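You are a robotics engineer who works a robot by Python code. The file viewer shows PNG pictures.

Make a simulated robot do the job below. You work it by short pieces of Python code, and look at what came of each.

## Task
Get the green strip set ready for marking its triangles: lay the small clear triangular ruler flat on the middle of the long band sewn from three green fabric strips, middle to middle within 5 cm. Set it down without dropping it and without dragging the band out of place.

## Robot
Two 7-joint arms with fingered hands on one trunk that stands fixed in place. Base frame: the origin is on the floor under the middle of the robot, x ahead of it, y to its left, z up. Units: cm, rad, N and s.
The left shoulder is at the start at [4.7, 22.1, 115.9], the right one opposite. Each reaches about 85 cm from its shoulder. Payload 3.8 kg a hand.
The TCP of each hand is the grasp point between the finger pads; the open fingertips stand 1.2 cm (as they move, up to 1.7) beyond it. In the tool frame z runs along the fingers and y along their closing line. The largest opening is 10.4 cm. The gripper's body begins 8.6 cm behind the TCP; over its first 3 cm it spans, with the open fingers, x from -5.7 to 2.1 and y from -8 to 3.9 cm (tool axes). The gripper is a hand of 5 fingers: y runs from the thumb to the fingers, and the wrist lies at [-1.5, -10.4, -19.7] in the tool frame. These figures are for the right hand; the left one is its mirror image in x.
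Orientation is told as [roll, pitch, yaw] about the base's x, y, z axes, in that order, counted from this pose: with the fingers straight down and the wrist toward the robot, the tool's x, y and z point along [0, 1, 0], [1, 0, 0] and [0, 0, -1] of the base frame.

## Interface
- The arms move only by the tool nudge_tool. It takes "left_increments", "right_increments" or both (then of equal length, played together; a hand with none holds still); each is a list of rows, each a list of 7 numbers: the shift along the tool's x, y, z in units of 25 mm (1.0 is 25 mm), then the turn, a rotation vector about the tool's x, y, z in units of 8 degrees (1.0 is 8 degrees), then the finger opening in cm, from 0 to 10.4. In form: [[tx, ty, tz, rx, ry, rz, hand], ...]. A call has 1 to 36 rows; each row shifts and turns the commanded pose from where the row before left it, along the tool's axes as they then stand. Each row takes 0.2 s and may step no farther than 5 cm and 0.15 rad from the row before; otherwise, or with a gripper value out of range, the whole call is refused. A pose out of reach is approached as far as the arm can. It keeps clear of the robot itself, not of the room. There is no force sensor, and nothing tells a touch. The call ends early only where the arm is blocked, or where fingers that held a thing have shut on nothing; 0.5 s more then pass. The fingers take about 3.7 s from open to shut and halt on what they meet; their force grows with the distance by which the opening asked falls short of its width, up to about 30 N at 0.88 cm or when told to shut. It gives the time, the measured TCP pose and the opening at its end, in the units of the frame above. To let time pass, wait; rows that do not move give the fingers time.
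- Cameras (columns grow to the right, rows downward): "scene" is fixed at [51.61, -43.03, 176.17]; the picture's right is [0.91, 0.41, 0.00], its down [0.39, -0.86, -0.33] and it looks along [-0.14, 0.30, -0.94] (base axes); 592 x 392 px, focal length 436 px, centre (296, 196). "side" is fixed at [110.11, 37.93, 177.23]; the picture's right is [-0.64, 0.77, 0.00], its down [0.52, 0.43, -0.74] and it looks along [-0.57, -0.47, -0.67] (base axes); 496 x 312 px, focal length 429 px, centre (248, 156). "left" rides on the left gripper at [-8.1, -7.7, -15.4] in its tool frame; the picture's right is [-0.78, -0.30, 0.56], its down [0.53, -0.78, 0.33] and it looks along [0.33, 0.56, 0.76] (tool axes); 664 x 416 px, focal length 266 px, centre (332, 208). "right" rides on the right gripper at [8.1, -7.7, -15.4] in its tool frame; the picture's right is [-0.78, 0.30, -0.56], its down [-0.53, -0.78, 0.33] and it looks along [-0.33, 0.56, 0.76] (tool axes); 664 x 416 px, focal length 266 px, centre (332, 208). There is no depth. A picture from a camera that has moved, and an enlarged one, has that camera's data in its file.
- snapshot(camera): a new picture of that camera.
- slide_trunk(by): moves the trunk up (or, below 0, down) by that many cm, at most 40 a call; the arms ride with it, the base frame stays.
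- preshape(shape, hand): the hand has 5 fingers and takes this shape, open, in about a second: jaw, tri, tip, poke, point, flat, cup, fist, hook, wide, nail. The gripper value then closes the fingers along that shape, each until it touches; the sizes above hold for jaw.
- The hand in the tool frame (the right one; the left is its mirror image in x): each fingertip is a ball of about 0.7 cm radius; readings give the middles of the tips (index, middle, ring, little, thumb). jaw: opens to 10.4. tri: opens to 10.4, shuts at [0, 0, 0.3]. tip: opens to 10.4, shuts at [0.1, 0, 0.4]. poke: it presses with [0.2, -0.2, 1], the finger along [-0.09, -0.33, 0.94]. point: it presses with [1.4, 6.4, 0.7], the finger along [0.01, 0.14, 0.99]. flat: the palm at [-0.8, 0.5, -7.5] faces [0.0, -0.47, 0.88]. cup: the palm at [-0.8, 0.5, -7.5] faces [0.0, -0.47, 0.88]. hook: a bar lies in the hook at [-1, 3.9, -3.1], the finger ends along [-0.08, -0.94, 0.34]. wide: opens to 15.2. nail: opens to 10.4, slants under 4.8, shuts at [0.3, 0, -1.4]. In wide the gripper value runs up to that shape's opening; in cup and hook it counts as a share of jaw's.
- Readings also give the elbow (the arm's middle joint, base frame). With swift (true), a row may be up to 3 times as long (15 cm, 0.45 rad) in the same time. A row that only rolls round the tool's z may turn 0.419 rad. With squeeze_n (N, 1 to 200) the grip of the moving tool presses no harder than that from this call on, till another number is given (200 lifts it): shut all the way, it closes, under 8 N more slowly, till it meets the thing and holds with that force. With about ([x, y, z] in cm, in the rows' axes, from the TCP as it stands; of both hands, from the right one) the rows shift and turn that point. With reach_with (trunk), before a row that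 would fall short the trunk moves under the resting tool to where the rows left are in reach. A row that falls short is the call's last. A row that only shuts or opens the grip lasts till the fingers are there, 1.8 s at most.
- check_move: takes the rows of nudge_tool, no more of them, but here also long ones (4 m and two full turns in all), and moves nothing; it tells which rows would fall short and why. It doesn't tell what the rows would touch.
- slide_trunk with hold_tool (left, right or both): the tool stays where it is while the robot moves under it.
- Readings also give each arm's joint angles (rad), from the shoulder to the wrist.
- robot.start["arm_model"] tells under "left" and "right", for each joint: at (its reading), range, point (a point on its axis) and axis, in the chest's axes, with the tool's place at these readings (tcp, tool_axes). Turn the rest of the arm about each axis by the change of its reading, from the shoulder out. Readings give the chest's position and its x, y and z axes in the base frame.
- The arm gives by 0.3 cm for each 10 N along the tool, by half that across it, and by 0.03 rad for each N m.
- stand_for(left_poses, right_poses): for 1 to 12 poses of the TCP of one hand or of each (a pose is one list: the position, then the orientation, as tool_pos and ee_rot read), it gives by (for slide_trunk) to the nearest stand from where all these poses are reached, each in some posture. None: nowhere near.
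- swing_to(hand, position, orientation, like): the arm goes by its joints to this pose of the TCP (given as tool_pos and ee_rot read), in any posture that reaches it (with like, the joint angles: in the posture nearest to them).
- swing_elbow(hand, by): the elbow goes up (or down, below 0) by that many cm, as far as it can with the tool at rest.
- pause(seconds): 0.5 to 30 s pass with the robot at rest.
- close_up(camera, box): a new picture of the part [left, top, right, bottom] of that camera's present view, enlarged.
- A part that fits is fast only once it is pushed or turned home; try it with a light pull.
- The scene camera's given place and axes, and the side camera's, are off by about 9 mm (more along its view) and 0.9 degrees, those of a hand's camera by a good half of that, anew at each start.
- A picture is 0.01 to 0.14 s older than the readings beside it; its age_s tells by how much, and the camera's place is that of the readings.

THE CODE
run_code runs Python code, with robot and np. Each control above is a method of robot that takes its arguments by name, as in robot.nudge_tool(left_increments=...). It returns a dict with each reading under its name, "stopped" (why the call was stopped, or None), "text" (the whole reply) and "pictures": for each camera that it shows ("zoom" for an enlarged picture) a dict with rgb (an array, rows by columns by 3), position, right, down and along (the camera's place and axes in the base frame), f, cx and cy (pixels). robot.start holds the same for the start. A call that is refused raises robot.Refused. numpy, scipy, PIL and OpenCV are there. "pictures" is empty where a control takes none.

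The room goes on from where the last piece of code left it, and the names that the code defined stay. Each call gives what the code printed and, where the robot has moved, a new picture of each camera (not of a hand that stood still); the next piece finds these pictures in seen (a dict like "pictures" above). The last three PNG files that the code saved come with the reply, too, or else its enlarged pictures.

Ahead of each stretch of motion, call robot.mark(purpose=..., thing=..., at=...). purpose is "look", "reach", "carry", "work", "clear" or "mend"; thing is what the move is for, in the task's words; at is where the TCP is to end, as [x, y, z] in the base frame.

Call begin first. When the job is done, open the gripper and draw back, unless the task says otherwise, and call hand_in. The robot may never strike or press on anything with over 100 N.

Request:
begin()

```text
The code runs in /workdir/runs/start0.
clock: 0.0
left_tool_pos: [54.0, -2.98, 112.08]
left_ee_rot: [-0.001, -0.002, 0.0]
left_finger_gap: 10.39
left_shape: jaw
left_fingertips: [[-0.58, 5.84, 0.29], [1.01, 5.97, 0.45], [2.9, 5.95, -0.07], [4.32, 5.74, -1.94], [-0.01, -5.88, 0.26]]
left_joint angles: [1.962, 0.316, -1.426, 1.569, 1.208, -1.59, 1.223]
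left_elbow: [32.26, 28.38, 123.82]
right_tool_pos: [29.3, -37.69, 114.03]
right_ee_rot: [0.001, -0.001, 0.0]
right_finger_gap: 10.39
right_shape: jaw
right_fingertips: [[0.46, 5.8, 0.27], [-1.14, 5.92, 0.4], [-2.82, 5.95, -0.05], [-4.29, 5.72, -1.95], [0.0, -5.91, 0.2]]
right_joint angles: [1.487, 2.227, -0.73, 2.388, 1.976, -1.29, 0.318]
right_elbow: [-10.64, -46.33, 121.33]
trunk travel left (down, up): [-23.6, 22.0]
chest position: [0.74, -0.08, 116.43]
chest axes: [[0.9918, 0.0002, -0.1279], [-0.0002, 1.0, 0.0001], [0.1279, -0.0001, 0.9918]]
at 0 s; pictures: scene, right, left, side
```

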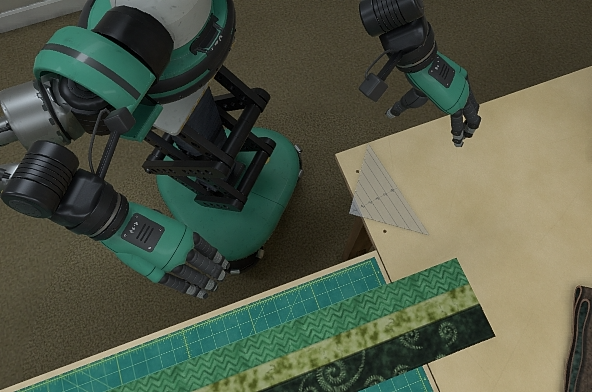

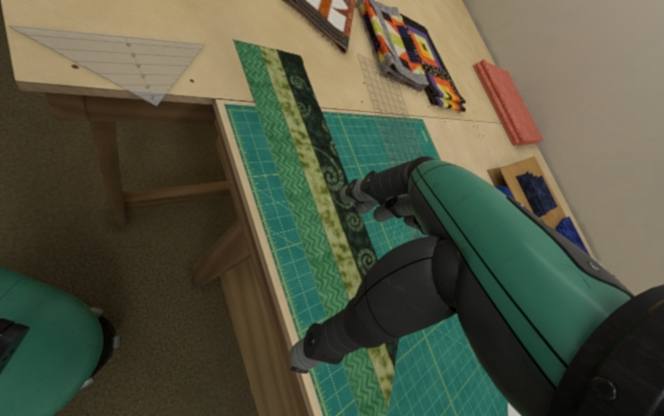

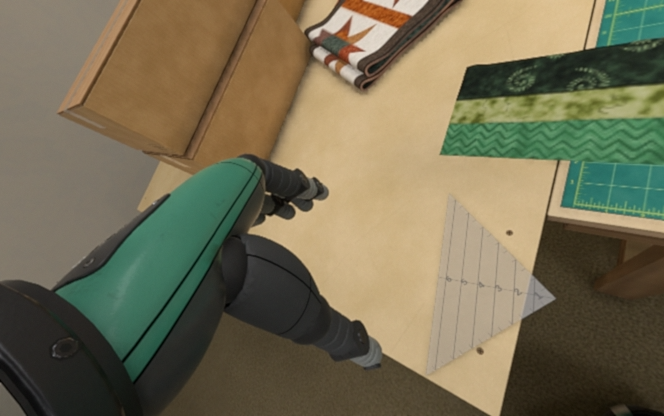

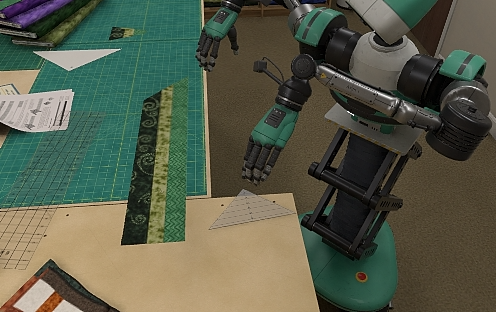

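```python
import numpy as np, cv2
from PIL import Image
S=robot.start
print(S.keys())
for k,p in S['pictures'].items():
    print(k,{a:(np.round(b,4) if a!='rgb' else b.shape) for a,b in p.items()})
print(S['arm_model'])
z1=robot.close_up(camera='scene',box=[325,125,455,255])
z2=robot.close_up(camera='side',box=[190,170,320,250])
z3=robot.close_up(camera='side',box=[0,20,240,260])
print(z1['text'])
```

```text
dict_keys(['stopped', 'text', 'clock', 'left_tool_pos', 'left_ee_rot', 'left_finger_gap', 'left_shape', 'left_fingertips', 'left_joint angles', 'left_elbow', 'right_tool_pos', 'right_ee_rot', 'right_finger_gap', 'right_shape', 'right_fingertips', 'right_joint angles', 'right_elbow', 'trunk travel left (down, up)', 'chest position', 'chest axes', 'pictures', 'arm_model'])
scene {'position': array([ 51.61, -43.03, 176.17]), 'right': array([0.9099, 0.4148, 0.    ]), 'down': array([ 0.391 , -0.8579, -0.3334]), 'along': array([-0.1383,  0.3033, -0.9428]), 'f': np.float64(435.9), 'cx': np.float64(296.0), 'cy': np.float64(196.0), 'age_s': np.float64(0.032), 'rgb': (392, 592, 3)}
right {'position': array([ 21.53, -29.41, 129.49]), 'right': array([ 0.2966, -0.7758,  0.5568]), 'down': array([-0.7767, -0.5352, -0.332 ]), 'along': array([ 0.5556, -0.334 , -0.7614]), 'f': np.float64(265.9), 'cx': np.float64(332.0), 'cy': np.float64(208.0), 'age_s': np.float64(0.047), 'rgb': (416, 664, 3)}
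left {'position': array([ 46.34, -11.2 , 127.22]), 'right': array([-0.2953, -0.7756, -0.5579]), 'down': array([-0.7768,  0.5349, -0.3325]), 'along': array([ 0.5563,  0.3352, -0.7603]), 'f': np.float64(265.9), 'cx': np.float64(332.0), 'cy': np.float64(208.0), 'age_s': np.float64(0.057), 'rgb': (416, 664, 3)}
side {'position': array([110.11,  37.93, 177.23]), 'right': array([-0.6378,  0.7702,  0.    ]), 'down': array([ 0.5177,  0.4287, -0.7404]), 'along': array([-0.5703, -0.4722, -0.6721]), 'f': np.float64(428.6), 'cx': np.float64(248.0), 'cy': np.float64(156.0), 'age_s': np.float64(0.042), 'rgb': (312, 496, 3)}
{'left': {'at': [1.96123, 0.31556, -1.42524, 1.56853, 1.20707, -1.58982, 1.22278], 'range': [[-1.15192, 2.96706], [-0.40143, 2.56563], [-2.56563, 2.56563], [0.03491, 2.51327], [-2.86234, 2.86234], [-2.00713, 2.00713], [-3.00197, 3.00197]], 'point': [[3.98, 15.22, 0.02], [3.98, 22.12, 0.02], [11.68, 24.84, 3.19], [30.32, 28.4, 11.33], [35.34, 19.47, 15.05], [40.49, -1.49, 20.67], [44.33, -1.49, 16.74]], 'axis': [[0.0, -1.0, 0.0001], [-0.3808, 0.0001, 0.9247], [-0.879, -0.3104, -0.3619], [0.4184, -0.1381, -0.8977], [-0.2308, 0.9398, -0.2521], [-0.6722, -0.3413, -0.657], [-0.699, -0.0001, 0.7152]], 'slides': [False, False, False, False, False, False, False], 'tcp': [53.37, -2.99, 2.44], 'tool_axes': [[-0.0003, 1.0, -0.0001], [0.9918, 0.0003, 0.1278], [0.1278, -0.0001, -0.9918]]}, 'right': {'at': [1.48667, 2.22634, -0.73025, 2.38831, 1.97571, -1.29015, 0.31765], 'range': [[-1.15192, 2.96706], [-0.40143, 2.56563], [-2.56563, 2.56563], [0.03491, 2.51327], [-2.86234, 2.86234], [-2.00713, 2.00713], [-3.00197, 3.00197]], 'point': [[3.98, -15.2, 0.03], [3.98, -22.1, 0.03], [-1.35, -29.04, 0.47], [-12.02, -46.45, 3.59], [-3.09, -45.78, 9.82], [15.78, -39.09, 19.63], [19.63, -39.09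, 15.7]], 'axis': [[0.0, -1.0, 0.0001], [-0.0839, -0.0001, -0.9965], [-0.6075, -0.7927, 0.0512], [-0.5325, 0.4542, 0.7142], [0.8463, 0.3, 0.4402], [0.223, -0.9499, 0.2188], [0.6993, -0.0006, -0.7148]], 'slides': [False, False, False, False, False, False, False], 'tcp': [28.67, -37.6, 1.41], 'tool_axes': [[0.0003, 1.0, -0.0005], [0.9917, -0.0002, 0.1283], [0.1283, -0.0005, -0.9917]]}}
3.02 times; it has an f, cx and cy of its own
at 0 s; pictures: 002_zoom.png, 003_zoom.png, 004_zoom.png
```

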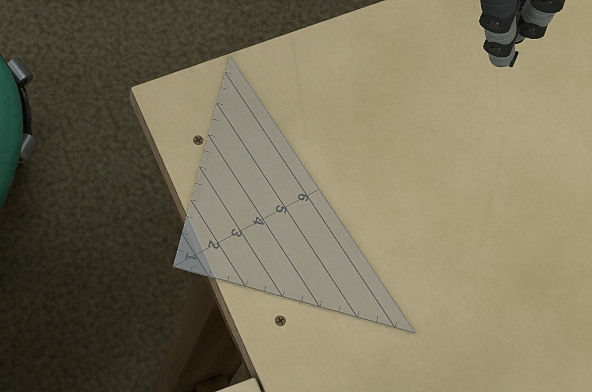

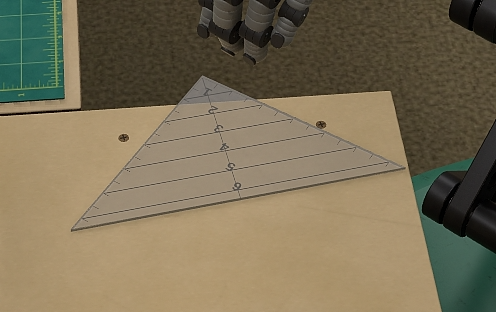

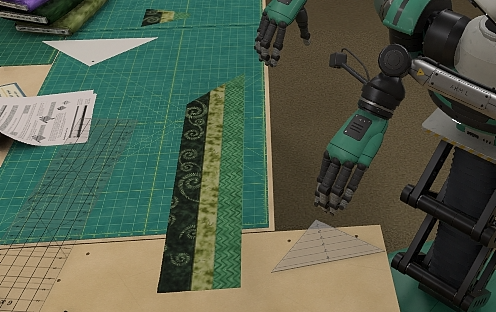

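```python
Z1=z1['pictures']['zoom'];Z2=z2['pictures']['zoom'];Z3=z3['pictures']['zoom']
z4=robot.close_up(camera='left',box=[380,180,620,400]);Z4=z4['pictures']['zoom']
z5=robot.close_up(camera='right',box=[0,0,240,150]);Z5=z5['pictures']['zoom']
z6=robot.close_up(camera='side',box=[20,20,160,100]);Z6=z6['pictures']['zoom']
for Z in (Z1,Z2,Z3,Z4,Z5,Z6): print(Z['f'],Z['cx'],Z['cy'],Z['rgb'].shape)
```

```text
1314.4 12.6 214.1 (392, 592, 3)
1635.3 221.3 -50.0 (312, 496, 3)
557.2 322.4 176.8 (312, 496, 3)
502.9 36.2 52.9 (416, 664, 3)
735.7 918.5 575.5 (416, 664, 3)
1518.5 807.8 496.1 (312, 496, 3)
at 0 s; pictures: 005_zoom.png, 006_zoom.png, 007_zoom.png
```

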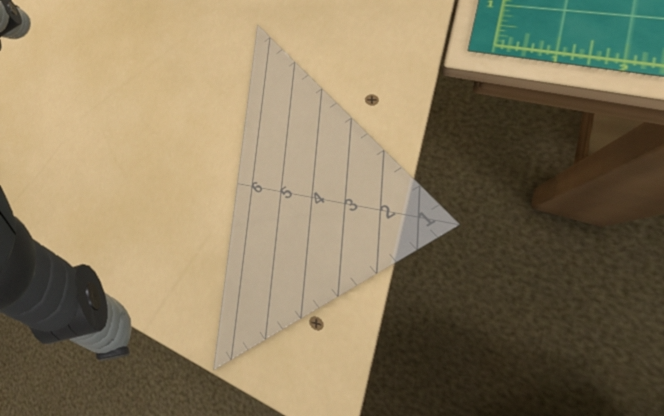

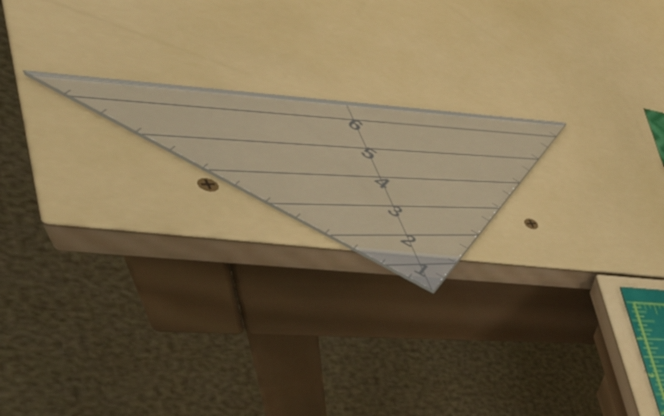

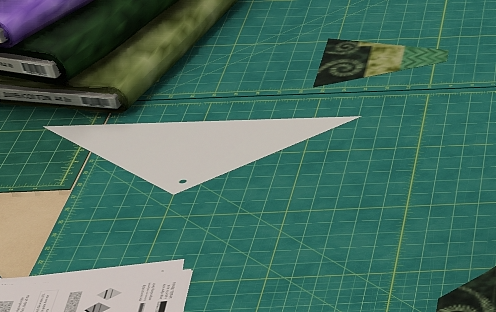

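```python
def ray(P,u,v):
    d=np.array(P['along'])+np.array(P['right'])*(u-P['cx'])/P['f']+np.array(P['down'])*(v-P['cy'])/P['f']
    return np.array(P['position'],float),d/np.linalg.norm(d)
def tri(obs):
    A=np.zeros((3,3));b=np.zeros(3)
    rs=[ray(*o) for o in obs]
    for o,d in rs:
        M=np.eye(3)-np.outer(d,d);A+=M;b+=M@o
    x=np.linalg.solve(A,b)
    return x,[round(float(np.linalg.norm(np.cross(x-o,d))),2) for o,d in rs]
def onz(P,u,v,z):
    o,d=ray(P,u,v);return o+d*(z-o[2])/d[2]
def proj(P,x):
    r=np.array(x)-P['position'];w=r@P['along']
    return np.array([P['cx']+P['f']*(r@P['right'])/w,P['cy']+P['f']*(r@P['down'])/w])
np.set_printoptions(precision=2,suppress=True)
obs={
'apex':[(Z1,173.5,266.5),(Z2,202,75.5),(Z4,459,224.5),(Z5,434,293)],
'cA':[(Z1,230.5,56),(Z2,405,167.5),(Z4,214.5,369.5),(Z5,23,71.5)],
'cB':[(Z1,415,332.5),(Z2,71,230),(Z4,258,24.5),(Z5,566.5,123.5)],
'scr1':[(Z1,198,140),(Z2,321,124.5),(Z4,316.5,323.5),(Z5,207.5,184.5)],
'scr2':[(Z1,280,320.5),(Z2,123.5,137.5),(Z4,371.5,99.5),(Z5,531,223.5)],
'tcorner':[(Z1,131,88),(Z2,393,91),(Z5,44,223)],
}
for k,o in obs.items():
    print(k,*tri(o))
    if len(o)==4: print('   hands',*tri(o[2:]),' fixed',*tri(o[:2]))
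```

```text
apex [ 48.46 -14.68  90.54] [2.16, 0.67, 0.96, 1.14]
   hands [ 47.37 -14.68  90.48] [0.24, 0.24]  fixed [ 50.02 -14.54  92.5 ] [0.76, 0.76]
cA [46.11  1.61 90.7 ] [2.26, 0.56, 1.02, 1.28]
   hands [44.96  1.54 90.66] [0.36, 0.36]  fixed [47.86  1.51 92.56] [0.72, 0.72]
cB [ 64.92 -12.33  90.51] [2.12, 0.8, 1.04, 0.97]
   hands [ 63.46 -12.4   90.9 ] [0.22, 0.22]  fixed [ 66.03 -12.22  92.68] [0.82, 0.82]
scr1 [46.5  -5.3  90.46] [2.16, 0.58, 0.98, 1.21]
   hands [45.38 -5.34 90.45] [0.31, 0.31]  fixed [48.15 -5.3  92.28] [0.71, 0.71]
scr2 [ 56.46 -15.19  90.33] [2.1, 0.73, 1.01, 1.03]
   hands [ 55.25 -15.19  90.53] [0.24, 0.24]  fixed [ 57.79 -15.05  92.38] [0.77, 0.77]
tcorner [40.95 -3.23 90.28] [1.81, 0.82, 1.48]
at 0 s; pictures: none, as the robot has not moved
```

```python
def cu(cam,box):
    return robot.close_up(camera=cam,box=box)['pictures']['zoom']
Z7=cu('side',[110,70,240,152])
Z8=cu('side',[105,170,235,252])
Z9=cu('scene',[340,240,520,360])
```

```text
at 0 s; pictures: 008_zoom.png, 009_zoom.png, 010_zoom.png
```

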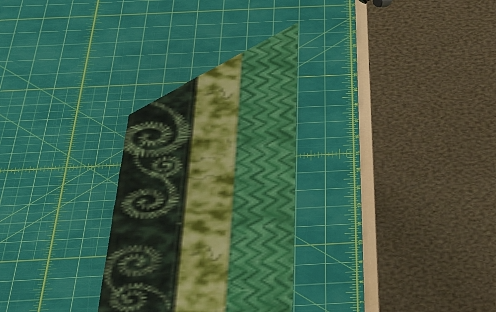

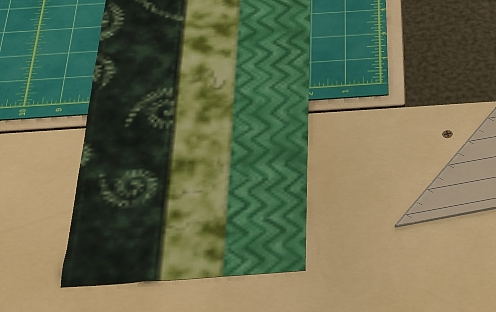

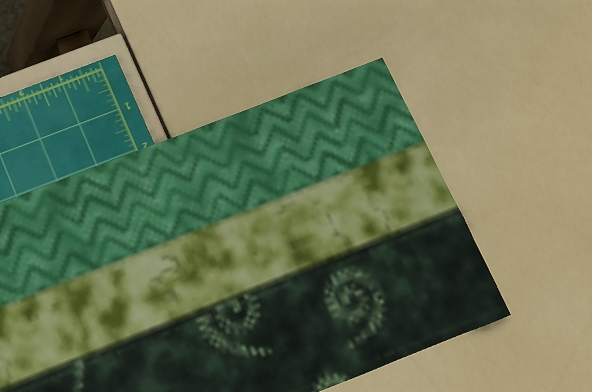

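```python
Z10=cu('right',[190,20,390,145])
Z11=cu('left',[400,40,664,240])
Z12=cu('right',[260,280,480,416])
```

```text
at 0 s; pictures: 011_zoom.png, 012_zoom.png, 013_zoom.png
```

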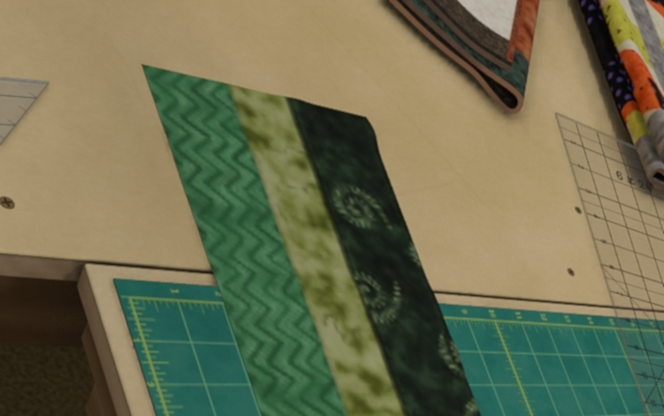

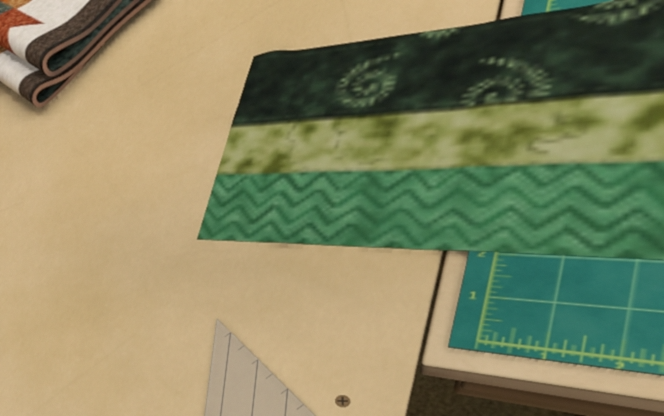

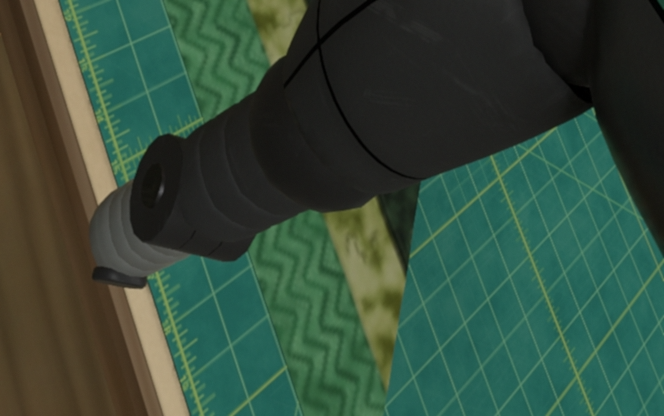

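```python
from scipy.spatial.transform import Rotation as Rot
R0=np.array([[0,1,0],[1,0,0],[0,0,-1]],float).T
def Rof(rpy): return Rot.from_euler('xyz',rpy).as_matrix()@R0
def rpyof(R): return Rot.from_matrix(R@R0.T).as_euler('xyz')
def tips(S,h):
    R=Rof(S[h+'_ee_rot']);return np.array(S[h+'_tool_pos'])+np.array(S[h+'_fingertips'])@R.T
def overlay(Z,pts,r=0.7,col=(255,0,0)):
    im=np.ascontiguousarray(Z['rgb']).copy()
    im=np.clip((im/255.)**0.7*255,0,255).astype(np.uint8)
    for p in pts:
        uv=proj(Z,p);w=(p-Z['position'])@Z['along']
        cv2.circle(im,(int(uv[0]*16),int(uv[1]*16)),int(r*Z['f']/w*16),col,1,cv2.LINE_AA,4)
    return im
TL=tips(S,'left');TR=tips(S,'right')
Za=cu('scene',[375,85,495,165]);Zb=cu('scene',[150,230,270,310]);Zc=cu('side',[210,140,310,203]);Zd=cu('side',[170,20,270,83])
Ze=cu('left',[230,150,420,390]);Zf=cu('right',[250,150,440,390])
Image.fromarray(np.hstack([overlay(Za,TL),overlay(Zb,TR)])).save('a.png')
Image.fromarray(np.hstack([overlay(Zc,TL),overlay(Zd,TR)])).save('b.png')
Image.fromarray(np.hstack([overlay(Ze,TL),overlay(Zf,TR)])).save('c.png')
```

```text
at 0 s; pictures: a.png, b.png, c.png
```

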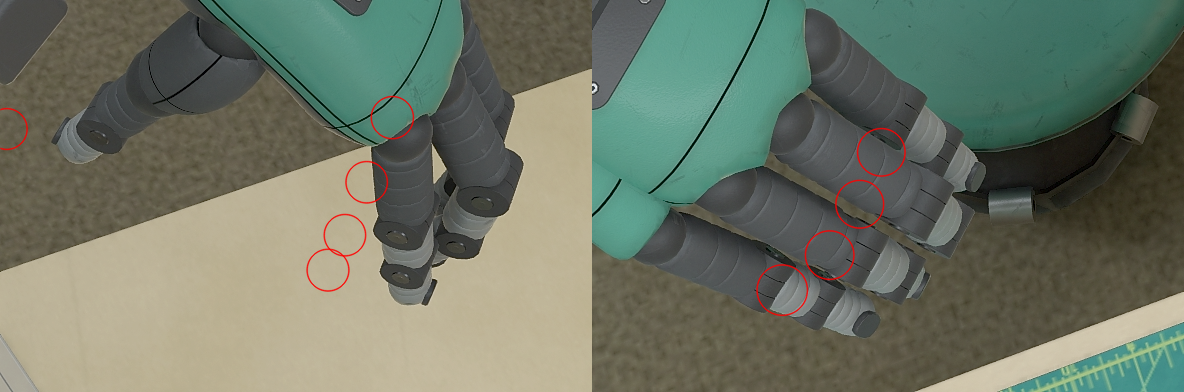

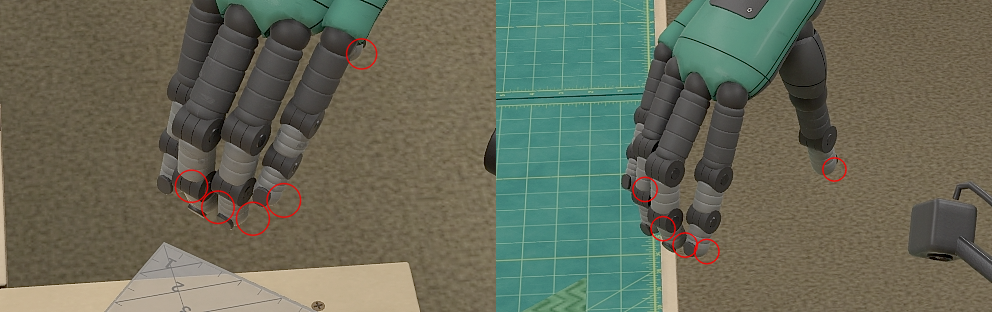

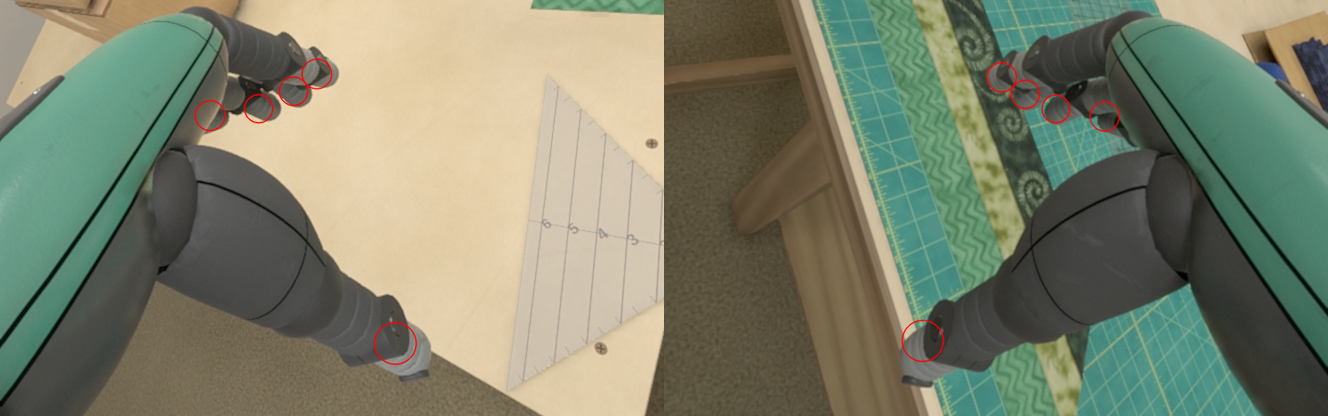

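```python
from scipy.optimize import least_squares
for Z,c in [(Z1,'scene'),(Z2,'side'),(Z3,'side'),(Z4,'left'),(Z5,'right'),(Z6,'side'),(Z7,'side'),(Z8,'side'),(Z9,'scene'),(Z10,'right'),(Z11,'left'),(Z12,'right'),(Za,'scene'),(Zb,'scene'),(Zc,'side'),(Zd,'side'),(Ze,'left'),(Zf,'right')]: Z['cam']=c
for c,Z in S['pictures'].items(): Z['cam']=c
obs.update({
'b1':[(Z8,305.5,270),(Z9,383,57.5),(Z10,141.5,64.5),(Z11,197.5,238.5)],
'b2':[(Z8,61,287),(Z9,510.5,314.5),(Z10,367,117),(Z11,253,56)],
'mat':[(Z8,388.5,95.5),(Z9,115,54.5),(Z10,113.5,278.5),(Z11,449,347.5)],
'ct':[(Z8,404,104),(Z9,121,34),(Z10,86,264),(Z11,423,364)],
's1':[(Z8,222,276),(Z9,425.5,142),(Z10,228,84),(Z11,217,175)],
's2':[(Z8,159,280),(Z9,458,206),(Z10,287,97),(Z11,231,127)],
'f2':[(Z7,197,77),(Z12,406,276)],
'f1':[(Z7,243,53),(Z12,387,394)],
})
known=[(Za,80,146,TL[4]),(Za,408,287,TL[0]),(Zb,260,318,TR[0]),(Zb,316,282,TR[1]),(Zb,371,172,TR[3]),
(Zc,168,182,TL[0]),(Zc,197,205,TL[1]),(Zc,226,216,TL[2]),(Zc,265,192,TL[3]),(Zd,330,163,TR[4]),(Zd,201,245,TR[3]),(Zd,154,226,TR[1]),
(Ze,411,357,TL[4]),(Ze,325,73,TL[0]),(Ze,299,94,TL[1]),(Ze,264,113,TL[2]),(Ze,215,121,TL[3]),
(Zf,255,368,TR[4]),(Zf,361,100,TR[1]),(Zf,392,114,TR[2]),(Zf,441,123,TR[3])]
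cams=['scene','side','left','right']
def corr(Z,p):
    M=np.array([Z['right'],Z['down'],Z['along']]).T
    M2=M@Rot.from_rotvec(p[3:]).as_matrix()
    Q=dict(Z);Q['position']=np.array(Z['position'])+M@p[:3];Q['right'],Q['down'],Q['along']=M2.T
    return Q
names=list(obs)
X0=np.array([tri(obs[n])[0] for n in names])
zoff={'apex':.3,'cA':.3,'cB':.3,'scr1':0.02,'scr2':0.02,'tcorner':0,'b1':.1,'b2':.15,'s1':.1,'s2':.15,'mat':.2,'ct':0,'f1':.3,'f2':.3}
def res(v):
    cp={c:v[6*i:6*i+6] for i,c in enumerate(cams)};zt=v[24];X=v[25:].reshape(-1,3);r=[]
    for c in cams:
        k=1 if c in('scene','side') else .55
        r+=list(cp[c][:3]/(np.array([.7,.7,1.1])*k))+list(cp[c][3:]/(np.radians(.8)*k))
    for n,x in zip(names,X):
        for Z,u,w in obs[n]:
            r+=list((proj(corr(Z,cp[Z['cam']]),x)-[u,w])/1.5)
        if n in zoff: r.append((x[2]-zt-zoff[n])/.12)
    for Z,u,w,x in known:
        Q=corr(Z,cp[Z['cam']]);d=(x-Q['position'])@Q['along']
        r+=list((proj(Q,x)-[u,w])*d/Z['f']/.3)
    return np.array(r)
sol=least_squares(res,np.r_[np.zeros(24),90.3,X0.ravel()])
v=sol.x;CP={c:v[6*i:6*i+6] for i,c in enumerate(cams)}
cov=np.linalg.inv(sol.jac.T@sol.jac);sd=np.sqrt(np.diag(cov))
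print('cost',sol.cost,len(sol.fun))
for c in cams: print(c,CP[c][:3],np.degrees(CP[c][3:]))
print('zt',v[24],sd[24]);PT=dict(zip(names,v[25:].reshape(-1,3)))
for i,n in enumerate(names): print(n,PT[n],sd[25+3*i:28+3*i])
print(np.linalg.norm(PT['apex']-PT['cA']),np.linalg.norm(PT['apex']-PT['cB']),np.linalg.norm(PT['cB']-PT['cA']))
def C(Z): return corr(Z,CP[Z['cam']])
zt=v[24]
b3=onz(C(Z7),128,116,zt+.3);b4=onz(C(Z7),299,23,zt+.3);print(b3,b4)
e1=onz(C(Z7),367,12,zt);e2=onz(C(Z7),379,311,zt);print(e1,e2)
```

```text
cost 450.6255842203189 182
scene [-1.11 -0.53  1.08] [ 0.27 -0.97  0.14]
side [ 0.71  0.15 -0.16] [ 0.09 -0.05 -0.39]
left [-0.33 -0.24 -0.01] [-0.24 -0.04  0.12]
right [ 0.08 -0.51  0.41] [ 0.01  0.19 -0.18]
zt 90.48804801008694 0.172527902079716
apex [ 47.66 -14.68  90.75] [0.11 0.11 0.18]
cA [45.29  1.57 90.78] [0.12 0.14 0.18]
cB [ 63.91 -12.3   90.77] [0.14 0.12 0.18]
scr1 [45.71 -5.32 90.56] [0.12 0.12 0.18]
scr2 [ 55.58 -15.15  90.56] [0.12 0.11 0.18]
tcorner [39.84 -3.51 90.46] [0.12 0.13 0.18]
b1 [ 70.17 -14.34  90.58] [0.16 0.13 0.19]
b2 [ 81.18 -25.4   90.6 ] [0.19 0.16 0.19]
mat [ 55.59 -20.85  90.68] [0.12 0.11 0.18]
ct [ 55.45 -19.47  90.51] [0.12 0.11 0.18]
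s1 [ 73.96 -18.11  90.58] [0.17 0.14 0.19]
s2 [ 76.77 -20.93  90.65] [0.18 0.14 0.19]
f2 [ 29.42 -68.77  90.8 ] [0.19 0.33 0.2 ]
f1 [ 23.66 -68.65  90.78] [0.2  0.34 0.21]
16.423134704467582 16.420676833010567 23.220733218327187
[ 37.73 -68.94  90.79] [ 16.31 -68.54  90.79]
[ 10.1  -65.19  90.49] [ 42.17 -32.83  90.49]
at 0 s; pictures: none, as the robot has not moved
```

```python
for n in names:
    print(n,[(Z['cam'],np.round(proj(C(Z),PT[n])-[u,w],1).tolist()) for Z,u,w in obs[n]])
for Z,u,w,x in known:
    Q=C(Z);d=(x-Q['position'])@Q['along'];print(Z['cam'],(proj(Q,x)-[u,w])*d/Z['f'])
```

```text
apex [('scene', [-0.6, 0.1]), ('side', [0.6, 0.9]), ('left', [0.8, -0.1]), ('right', [0.2, -1.2])]
cA [('scene', [-1.5, -0.9]), ('side', [0.0, 0.6]), ('left', [-0.6, 0.4]), ('right', [0.9, -0.3])]
cB [('scene', [0.3, -0.0]), ('side', [-0.2, -0.4]), ('left', [-0.1, 0.4]), ('right', [0.0, 0.1])]
scr1 [('scene', [-0.3, -0.2]), ('side', [0.4, 0.6]), ('left', [-0.1, 0.2]), ('right', [0.4, 0.2])]
scr2 [('scene', [0.5, 0.3]), ('side', [0.6, 0.5]), ('left', [0.3, 0.4]), ('right', [0.3, 0.3])]
tcorner [('scene', [-0.8, -0.5]), ('side', [-2.4, 0.6]), ('right', [-0.6, -0.3])]
b1 [('side', [-0.3, -0.0]), ('scene', [-0.4, 0.1]), ('right', [0.6, -0.2]), ('left', [-0.5, 0.8])]
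b2 [('side', [-0.1, -0.7]), ('scene', [0.8, -0.0]), ('right', [-0.6, -0.0]), ('left', [0.6, 0.2])]
mat [('side', [0.7, -1.0]), ('scene', [0.1, 0.7]), ('right', [-0.5, 0.3]), ('left', [-0.6, -0.5])]
ct [('side', [0.6, 0.3]), ('scene', [-0.1, 0.2]), ('right', [-0.1, 0.1]), ('left', [0.0, -0.4])]
s1 [('side', [0.1, 0.0]), ('scene', [-0.2, -0.1]), ('right', [-0.2, 0.2]), ('left', [-0.2, -0.7])]
s2 [('side', [0.5, -0.4]), ('scene', [0.5, 1.1]), ('right', [-1.2, -0.1]), ('left', [0.1, -0.1])]
f2 [('side', [0.7, 1.1]), ('right', [0.7, 0.1])]
f1 [('side', [0.5, 0.4]), ('right', [0.4, -0.0])]
scene [ 0.04 -0.  ]
scene [0.12 0.04]
scene [ 2.83 -3.83]
scene [ 0.58 -1.25]
scene [-3.06  4.25]
side [0.34 0.15]
side [0.22 0.07]
side [0.45 0.1 ]
side [0.09 0.34]
side [0.09 0.45]
side [-3.4  -3.22]
side [1.57 1.07]
left [-0.18 -0.32]
left [-0.06  0.18]
left [0.06 0.  ]
left [ 0.06 -0.08]
left [ 0.11 -0.11]
right [-0.1  -0.19]
right [-0.12  0.22]
right [-0.12  0.26]
right [-0.09  0.21]
at 0 s; pictures: none, as the robot has not moved
```

```python
known[2:5]=[(Zb,260,318,TR[3]),(Zb,316,282,TR[2]),(Zb,371,172,TR[0])]
known[10:12]=[(Zd,201,245,TR[0]),(Zd,154,226,TR[2])]
sol=least_squares(res,v)
v=sol.x;CP={c:v[6*i:6*i+6] for i,c in enumerate(cams)}
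cov=np.linalg.inv(sol.jac.T@sol.jac);sd=np.sqrt(np.diag(cov))
print('cost',sol.cost,len(sol.fun))
for c in cams: print(c,CP[c][:3],np.degrees(CP[c][3:]))
zt=v[24]
print('zt',v[24],sd[24]);PT=dict(zip(names,v[25:].reshape(-1,3)))
for i,n in enumerate(names): print(n,PT[n],sd[25+3*i:28+3*i])
b3=onz(C(Z7),128,116,zt+.3);b4=onz(C(Z7),299,23,zt+.3);print(b3,b4)
e1=onz(C(Z7),367,12,zt);e2=onz(C(Z7),379,311,zt);print(e1,e2)
g1=onz(C(Z4),360,412,zt);g2=onz(C(Z4),441,72,zt);print('edge1',g1,g2)
poly=np.array([PT['b1'],PT['b2'],b3,b4])[:,:2]
m=cv2.moments(poly.astype(np.float32));cen=np.array([m['m10'],m['m01']])/m['m00'];print('centroid',cen)
U=(PT['ct']-e1);U[2]=0;U/=np.linalg.norm(U);V=np.array([U[1],-U[0],0]);print(U,V,np.degrees(np.arctan2(U[1],U[0])))
O=PT['ct'].copy()
def uv(p): p=np.array(p)[:2]-O[:2];return np.array([p@U[:2],p@V[:2]])
for n,p in list(PT.items())+[('b3',b3),('b4',b4),('cen',cen),('e2',e2),('g1',g1),('g2',g2)]: print(n,uv(p))
def top(Z,z,u0,u1,v0,v1,s):
    uu,vv=np.meshgrid(np.arange(u0,u1,1/s),np.arange(v0,v1,1/s))
    X=O[None,None]+uu[...,None]*U+vv[...,None]*V;X[...,2]=z
    r=X-Z['position'];w=r@Z['along']
    mx=Z['cx']+Z['f']*(r@Z['right'])/w-.5;my=Z['cy']+Z['f']*(r@Z['down'])/w-.5
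    mx[w<0]=-10
    return cv2.remap(np.ascontiguousarray(Z['rgb']),mx.astype(np.float32),my.astype(np.float32),cv2.INTER_CUBIC)
Image.fromarray(np.vstack([top(C(S['pictures'][c]),zt+.2,-80,25,-22,35,8) for c in('side','right')])).save('a.png')
```

```text
cost 14.263605105915103 182
scene [-0.9  -0.04  0.65] [ 0.56 -1.17  0.13]
side [ 0.8   0.05 -0.32] [-0.09 -0.04 -0.18]
left [-0.33 -0.21  0.09] [-0.25 -0.01  0.27]
right [ 0.03 -0.3   0.5 ] [ 0.01  0.06 -0.07]
zt 90.15344161846365 0.1731088718018316
apex [ 47.64 -14.62  90.4 ] [0.11 0.11 0.18]
cA [45.29  1.75 90.45] [0.12 0.14 0.18]
cB [ 63.97 -12.25  90.45] [0.14 0.13 0.18]
scr1 [45.69 -5.19 90.22] [0.12 0.12 0.18]
scr2 [ 55.6  -15.1   90.22] [0.12 0.11 0.18]
tcorner [39.8  -3.36 90.11] [0.12 0.13 0.18]
b1 [ 70.24 -14.32  90.27] [0.16 0.13 0.19]
b2 [ 81.28 -25.45  90.29] [0.19 0.16 0.19]
mat [ 55.6  -20.84  90.33] [0.12 0.11 0.18]
ct [ 55.46 -19.44  90.16] [0.12 0.11 0.18]
s1 [ 74.04 -18.11  90.26] [0.17 0.14 0.19]
s2 [ 76.86 -20.95  90.34] [0.18 0.14 0.19]
f2 [ 29.24 -68.8   90.45] [0.19 0.33 0.2 ]
f1 [ 23.48 -68.68  90.44] [0.21 0.34 0.21]
[ 37.62 -68.9   90.45] [ 16.24 -68.33  90.45]
[ 10.06 -64.93  90.15] [ 42.14 -32.73  90.15]
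edge1 [41.28 -4.88 90.15] [ 55.25 -19.06  90.15]
centroid [ 51.1 -44.1]
[0.71 0.71 0.  ] [ 0.71 -0.71  0.  ] 45.05328398191988
apex [-2.11 -8.95]
cA [  7.81 -22.17]
cB [11.1   0.94]
scr1 [  3.18 -16.98]
scr2 [ 3.17 -2.97]
tcorner [  0.32 -22.45]
b1 [14.07  6.84]
b2 [13.99 22.51]
mat [-0.89  1.08]
ct [0. 0.]
s1 [14.07 12.21]
s2 [14.05 16.22]
f2 [-53.45  16.31]
f1 [-57.44  12.15]
b3 [-47.6   22.31]
b4 [-62.31   6.77]
cen [-20.53  14.33]
e2 [-18.81  -0.04]
g1 [  0.29 -20.32]
g2 [ 0.12 -0.42]
at 0 s; pictures: a.png
```

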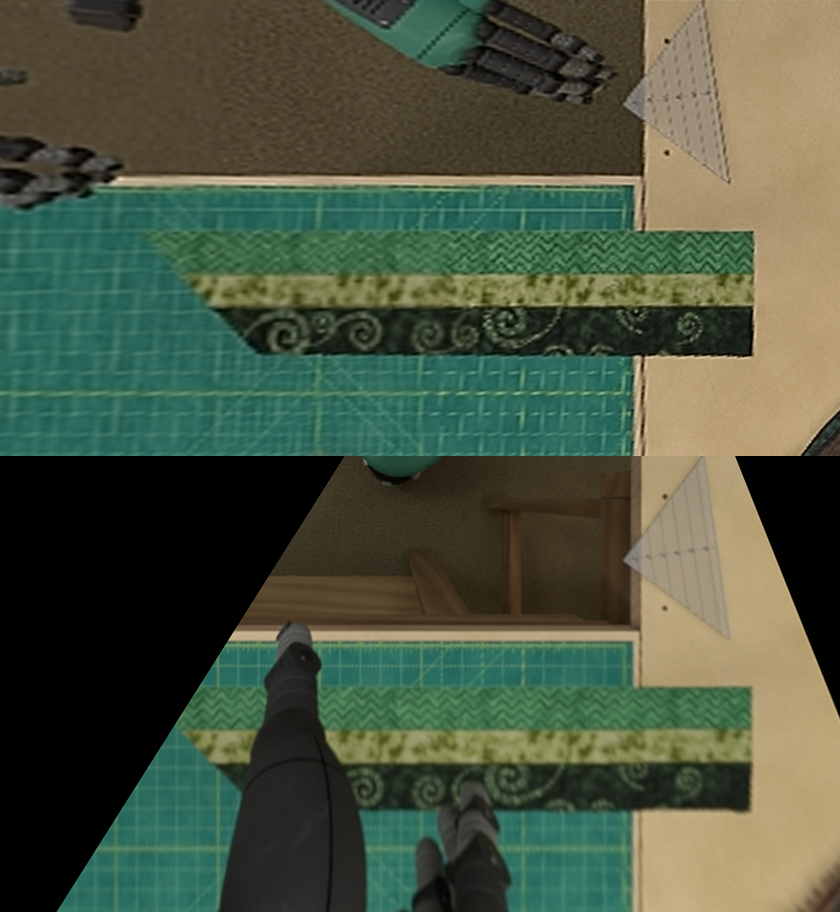

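```python
from scipy.spatial.transform import Slerp
ZU=np.array([0,0,1.])
def W(u,v_,z): p=O+u*U+v_*V;p=p.copy();p[2]=z;return p
def Rtool(head,alpha):
    h=np.radians(head);a=np.radians(alpha)
    f=np.array([np.cos(h),np.sin(h),0]);z=f*np.cos(a)-ZU*np.sin(a);y=f*np.sin(a)+ZU*np.cos(a)
    return np.array([np.cross(y,z),y,z]).T
def rows_from(p,R,poses):
    rows=[]
    for q,Q,g in poses:
        t=R.T@(q-p)/2.5;r=np.degrees(Rot.from_matrix(R.T@Q).as_rotvec())/8
        rows.append([*map(float,t),*map(float,r),float(g)]);p,R=q,Q
    return rows
def ease(s): s=np.clip(s,0,1);return s*s*(3-2*s)
def cur(r): return np.array(r['right_tool_pos']),Rof(r['right_ee_rot'])
print(Rtool(0,90)-R0)
ax=(PT['cA']+PT['cB'])/2-PT['apex'];ax[2]=0;ax/=np.linalg.norm(ax);print(np.degrees(np.arctan2(ax[1],ax[0])))
Rg=Rtool(41,8);pg=PT['apex']+ax*1.1;pg[2]=90.45
ppre=pg-4.5*np.array([np.cos(np.radians(41)),np.sin(np.radians(41)),0])
poses=[[*ppre,*rpyof(Rg)],[*pg,*rpyof(Rg)],[*W(-22,6.5,96),*rpyof(Rtool(-57,22))],[*W(-22,6.5,92),*rpyof(Rtool(-57,30))],[*W(-22,3,92),*rpyof(Rtool(-57,50))]]
print(robot.stand_for(right_poses=[list(map(float,p)) for p in poses])['text'])
p0,R0c=cur(S)
N=26;path=[]
for i in range(1,N+1):
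    s=ease(i/N)
    c1=W(-24,-10,108);c2=ppre+np.array([-6,-5.2,1.5])
    q=(1-s)**3*p0+3*s*(1-s)**2*c1+3*s*s*(1-s)*c2+s**3*ppre
    Q=Slerp([0,1],Rot.from_matrix([R0c,Rg]))(s).as_matrix()
    path.append((q,Q,10.4+(3.6-10.4)*min(1,i/(N-4))))
rows=rows_from(p0,R0c,path)
print(np.abs(np.array(rows)).max(0))
ck=robot.check_move(right_increments=rows);print(ck['text'])
body=np.array([[-5.8,7,0],[-5.8,0,-10],[-1.5,-10.4,-19.7],[8.1,-7.7,-15.4],[0,-6,0]])
for q,Q,g in path[::3]+path[-1:]:
    print([np.round([*uv(x),x[2]],0).tolist() for x in q+body@Q.T])
Zu=cu('right',[120,80,340,416]);Zv=cu('left',[520,190,664,330])
```

```text
[[-0.  0.  0.]
 [ 0.  0.  0.]
 [ 0.  0.  0.]]
53.25742763973692
by: 0.0
[ 0.38  0.13  0.9   0.56  0.21  0.24 10.09]
right hand would fall short: row 6, 7, 8, 9, 10, 11, 12, 13, 14, 15, 16, 17, 18, 19, 20, 21, 22, 23, 25 (row 6: joint 4 at its end (1 is at the shoulder); short by 1.4 cm and 0.052 rad; another posture of the arm reaches the last pose; with reach_with the robot looks for a place from which the rows are in reach)
right fingertips at the last pose, as now bent (base frame): [[45.4, -15.5, 96.2], [46.6, -16.7, 96.3], [47.4, -18.2, 96.3], [46.9, -20.6, 96.4], [44.5, -17.1, 84.6]]
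[[-30.0, 3.0, 114.0], [-35.0, -2.0, 124.0], [-40.0, -12.0, 134.0], [-31.0, -17.0, 129.0], [-36.0, -10.0, 114.0]]
[[-29.0, 3.0, 113.0], [-35.0, -3.0, 123.0], [-40.0, -13.0, 131.0], [-31.0, -18.0, 128.0], [-34.0, -10.0, 112.0]]
[[-26.0, 1.0, 111.0], [-33.0, -4.0, 119.0], [-41.0, -15.0, 126.0], [-32.0, -20.0, 124.0], [-32.0, -11.0, 109.0]]
[[-21.0, -0.0, 108.0], [-31.0, -5.0, 114.0], [-40.0, -16.0, 118.0], [-31.0, -22.0, 117.0], [-28.0, -12.0, 103.0]]
[[-16.0, -1.0, 104.0], [-27.0, -6.0, 107.0], [-39.0, -16.0, 108.0], [-30.0, -22.0, 108.0], [-23.0, -12.0, 97.0]]
[[-12.0, -2.0, 101.0], [-24.0, -6.0, 101.0], [-36.0, -14.0, 98.0], [-28.0, -22.0, 99.0], [-17.0, -11.0, 91.0]]
[[-9.0, -3.0, 99.0], [-20.0, -5.0, 96.0], [-32.0, -12.0, 90.0], [-25.0, -21.0, 92.0], [-12.0, -10.0, 87.0]]
[[-6.0, -3.0, 98.0], [-17.0, -5.0, 93.0], [-29.0, -11.0, 85.0], [-23.0, -20.0, 87.0], [-8.0, -10.0, 85.0]]
[[-5.0, -4.0, 97.0], [-16.0, -4.0, 92.0], [-27.0, -9.0, 83.0], [-21.0, -19.0, 85.0], [-6.0, -10.0, 85.0]]
[[-5.0, -4.0, 97.0], [-16.0, -4.0, 92.0], [-27.0, -9.0, 83.0], [-21.0, -19.0, 85.0], [-6.0, -9.0, 85.0]]
at 0 s; pictures: scene, side, 022_zoom.png, 023_zoom.png
```

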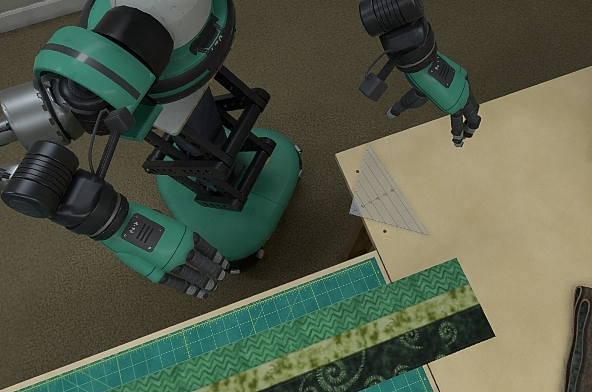

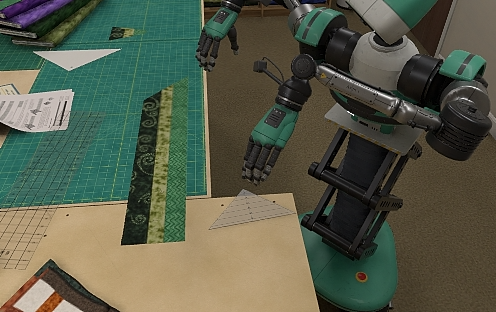

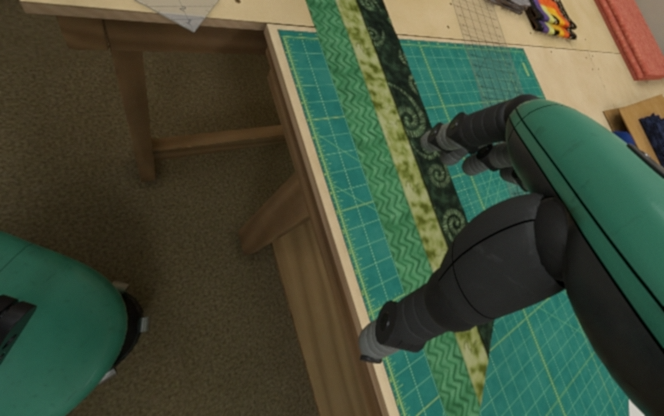

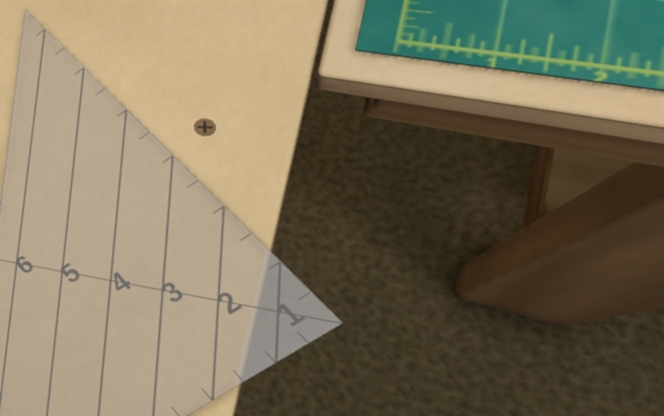

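```python
AM=S['arm_model']['right'];at=np.array(AM['at']);rng=np.array(AM['range']);JP=np.array(AM['point']);JA=np.array(AM['axis'])
def fk(q,st=S):
    Cp=np.array(st['chest position']);CR=np.array(st['chest axes']).T
    R=np.eye(3);t=np.zeros(3);pts=[]
    for i in range(7):
        pts.append(R@JP[i]+t)
        Ri=Rot.from_rotvec(JA[i]/np.linalg.norm(JA[i])*(q[i]-at[i])).as_matrix()
        t=R@(JP[i]-Ri@JP[i])+t;R=R@Ri
    return Cp+CR@(R@np.array(AM['tcp'])+t),CR@R@np.array(AM['tool_axes']).T,Cp+np.array(pts)@CR.T
p_,R_,pts=fk(at);print(p_,R_,(pts-p_)@R_,sep='\n')
def ik(p,R,q0,w=.3):
    def f(q):
        a,b,_=fk(q);return np.r_[a-p,30*Rot.from_matrix(b@R.T).as_rotvec(),w*(q-q0)]
    s=least_squares(f,np.clip(q0,rng[:,0]+.051,rng[:,1]-.051),bounds=(rng[:,0]+.05,rng[:,1]-.05));return s.x,np.linalg.norm(s.fun[:6])
def sim(path,q,step=2):
    for i,(p,R,g) in enumerate(path):
        q,e=ik(p,R,q);pts=fk(q)[2]
        if i%step==0 or i==len(path)-1: print(i,q,round(e,2),'elb',np.round([*uv(pts[3]),pts[3][2]]),'wr',np.round([*uv(pts[5]),pts[5][2]]),'tcp',np.round([*uv(p),p[2]]))
    return q
def mkpath(c1,c2,lag,N=28):
    path=[]
    for i in range(1,N+1):
        s=ease(i/N)
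        q=(1-s)**3*p0+3*s*(1-s)**2*c1+3*s*s*(1-s)*c2+s**3*ppre
        Q=Slerp([0,1],Rot.from_matrix([R0c,Rg]))(s**lag).as_matrix()
        path.append((q,Q,10.4+(3.6-10.4)*min(1,i/(N-6))))
    return path
path=mkpath(W(-14,-6,112),W(-9,-9.5,99),1.1)
qg=sim(path,at)
ck=robot.check_move(right_increments=rows_from(p0,R0c,path));print(ck['text'])
```

```text
[ 29.36 -37.67 114.16]
[[ 0.  1.  0.]
 [ 1. -0. -0.]
 [-0.  0. -1.]]
[[ 22.39 -24.67  -1.81]
 [ 15.49 -24.67  -1.81]
 [  8.55 -29.89  -2.92]
 [ -8.86 -40.07  -7.38]
 [ -8.19 -30.42 -12.41]
 [ -1.5  -10.45 -19.72]
 [ -1.5   -7.13 -15.33]]
0 [ 1.49  2.23 -0.74  2.39  1.97 -1.28  0.32] 0.0 elb [-66. -28. 121.] wr [-40. -12. 134.] tcp [-31.  -6. 114.]
2 [ 1.48  2.21 -0.74  2.41  1.95 -1.24  0.35] 0.0 elb [-66. -27. 121.] wr [-39. -12. 133.] tcp [-30.  -6. 114.]
4 [ 1.48  2.18 -0.76  2.45  1.91 -1.15  0.4 ] 0.0 elb [-66. -26. 121.] wr [-38. -13. 132.] tcp [-27.  -6. 113.]
6 [ 1.46  2.13 -0.8   2.46  1.85 -1.03  0.43] 1.02 elb [-65. -25. 121.] wr [-36. -12. 130.] tcp [-24.  -6. 112.]
8 [ 1.4   2.08 -0.85  2.46  1.78 -0.85  0.44] 2.63 elb [-64. -23. 121.] wr [-35. -11. 128.] tcp [-21.  -6. 111.]
10 [ 1.28  2.05 -0.92  2.46  1.69 -0.57  0.41] 4.2 elb [-64. -22. 122.] wr [-33.  -9. 124.] tcp [-17.  -7. 109.]
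12 [ 1.1   2.03 -1.03  2.46  1.41 -0.18  0.52] 5.05 elb [-63. -20. 123.] wr [-33.  -8. 117.] tcp [-15.  -7. 106.]
14 [ 1.94  1.95 -2.04  2.46  0.63 -0.11  0.87] 4.28 elb [-63. -20. 113.] wr [-32.  -9. 109.] tcp [-12.  -8. 103.]
16 [ 2.01  1.9  -2.38  2.46  1.75  0.28 -0.5 ] 1.64 elb [-62. -19. 112.] wr [-31. -12. 103.] tcp [-10.  -9. 100.]
18 [ 1.94  1.7  -2.52  2.38  1.5   0.64 -0.35] 0.0 elb [-60. -14. 113.] wr [-30. -13.  98.] tcp [-8. -9. 97.]
20 [ 1.77  1.43 -2.52  2.2   1.42  1.01 -0.28] 0.0 elb [-54. -10. 114.] wr [-29. -12.  92.] tcp [-7. -9. 95.]
22 [ 1.64  1.24 -2.49  2.04  1.39  1.26 -0.26] 0.0 elb [-49.  -7. 113.] wr [-28. -11.  88.] tcp [-6. -9. 93.]
24 [ 1.54  1.12 -2.46  1.91  1.37  1.41 -0.24] 0.0 elb [-46.  -6. 111.] wr [-27. -10.  85.] tcp [-6. -9. 91.]
26 [ 1.5   1.06 -2.44  1.83  1.35  1.48 -0.23] 0.0 elb [-44.  -6. 111.] wr [-27.  -9.  83.] tcp [-6. -9. 91.]
27 [ 1.49  1.05 -2.44  1.82  1.35  1.49 -0.23] 0.0 elb [-44.  -6. 110.] wr [-27.  -9.  83.] tcp [-6. -9. 90.]
right hand would fall short: row 8, 9, 10, 11, 12, 13, 14, 15, 16, 17, 18, 19, 20, 21, 22, 23, 24, 25, 26, 28 (row 8: joint 4 at its end (1 is at the shoulder); short by 1.0 cm and 0.035 rad; another posture of the arm reaches the last pose; with reach_with the robot looks for a place from which the rows are in reach)
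right fingertips at the last pose, as now bent (base frame): [[45.4, -15.5, 96.2], [46.6, -16.7, 96.3], [47.4, -18.2, 96.4], [46.9, -20.6, 96.4], [44.5, -17.1, 84.7]]
at 0 s; pictures: scene, side
```

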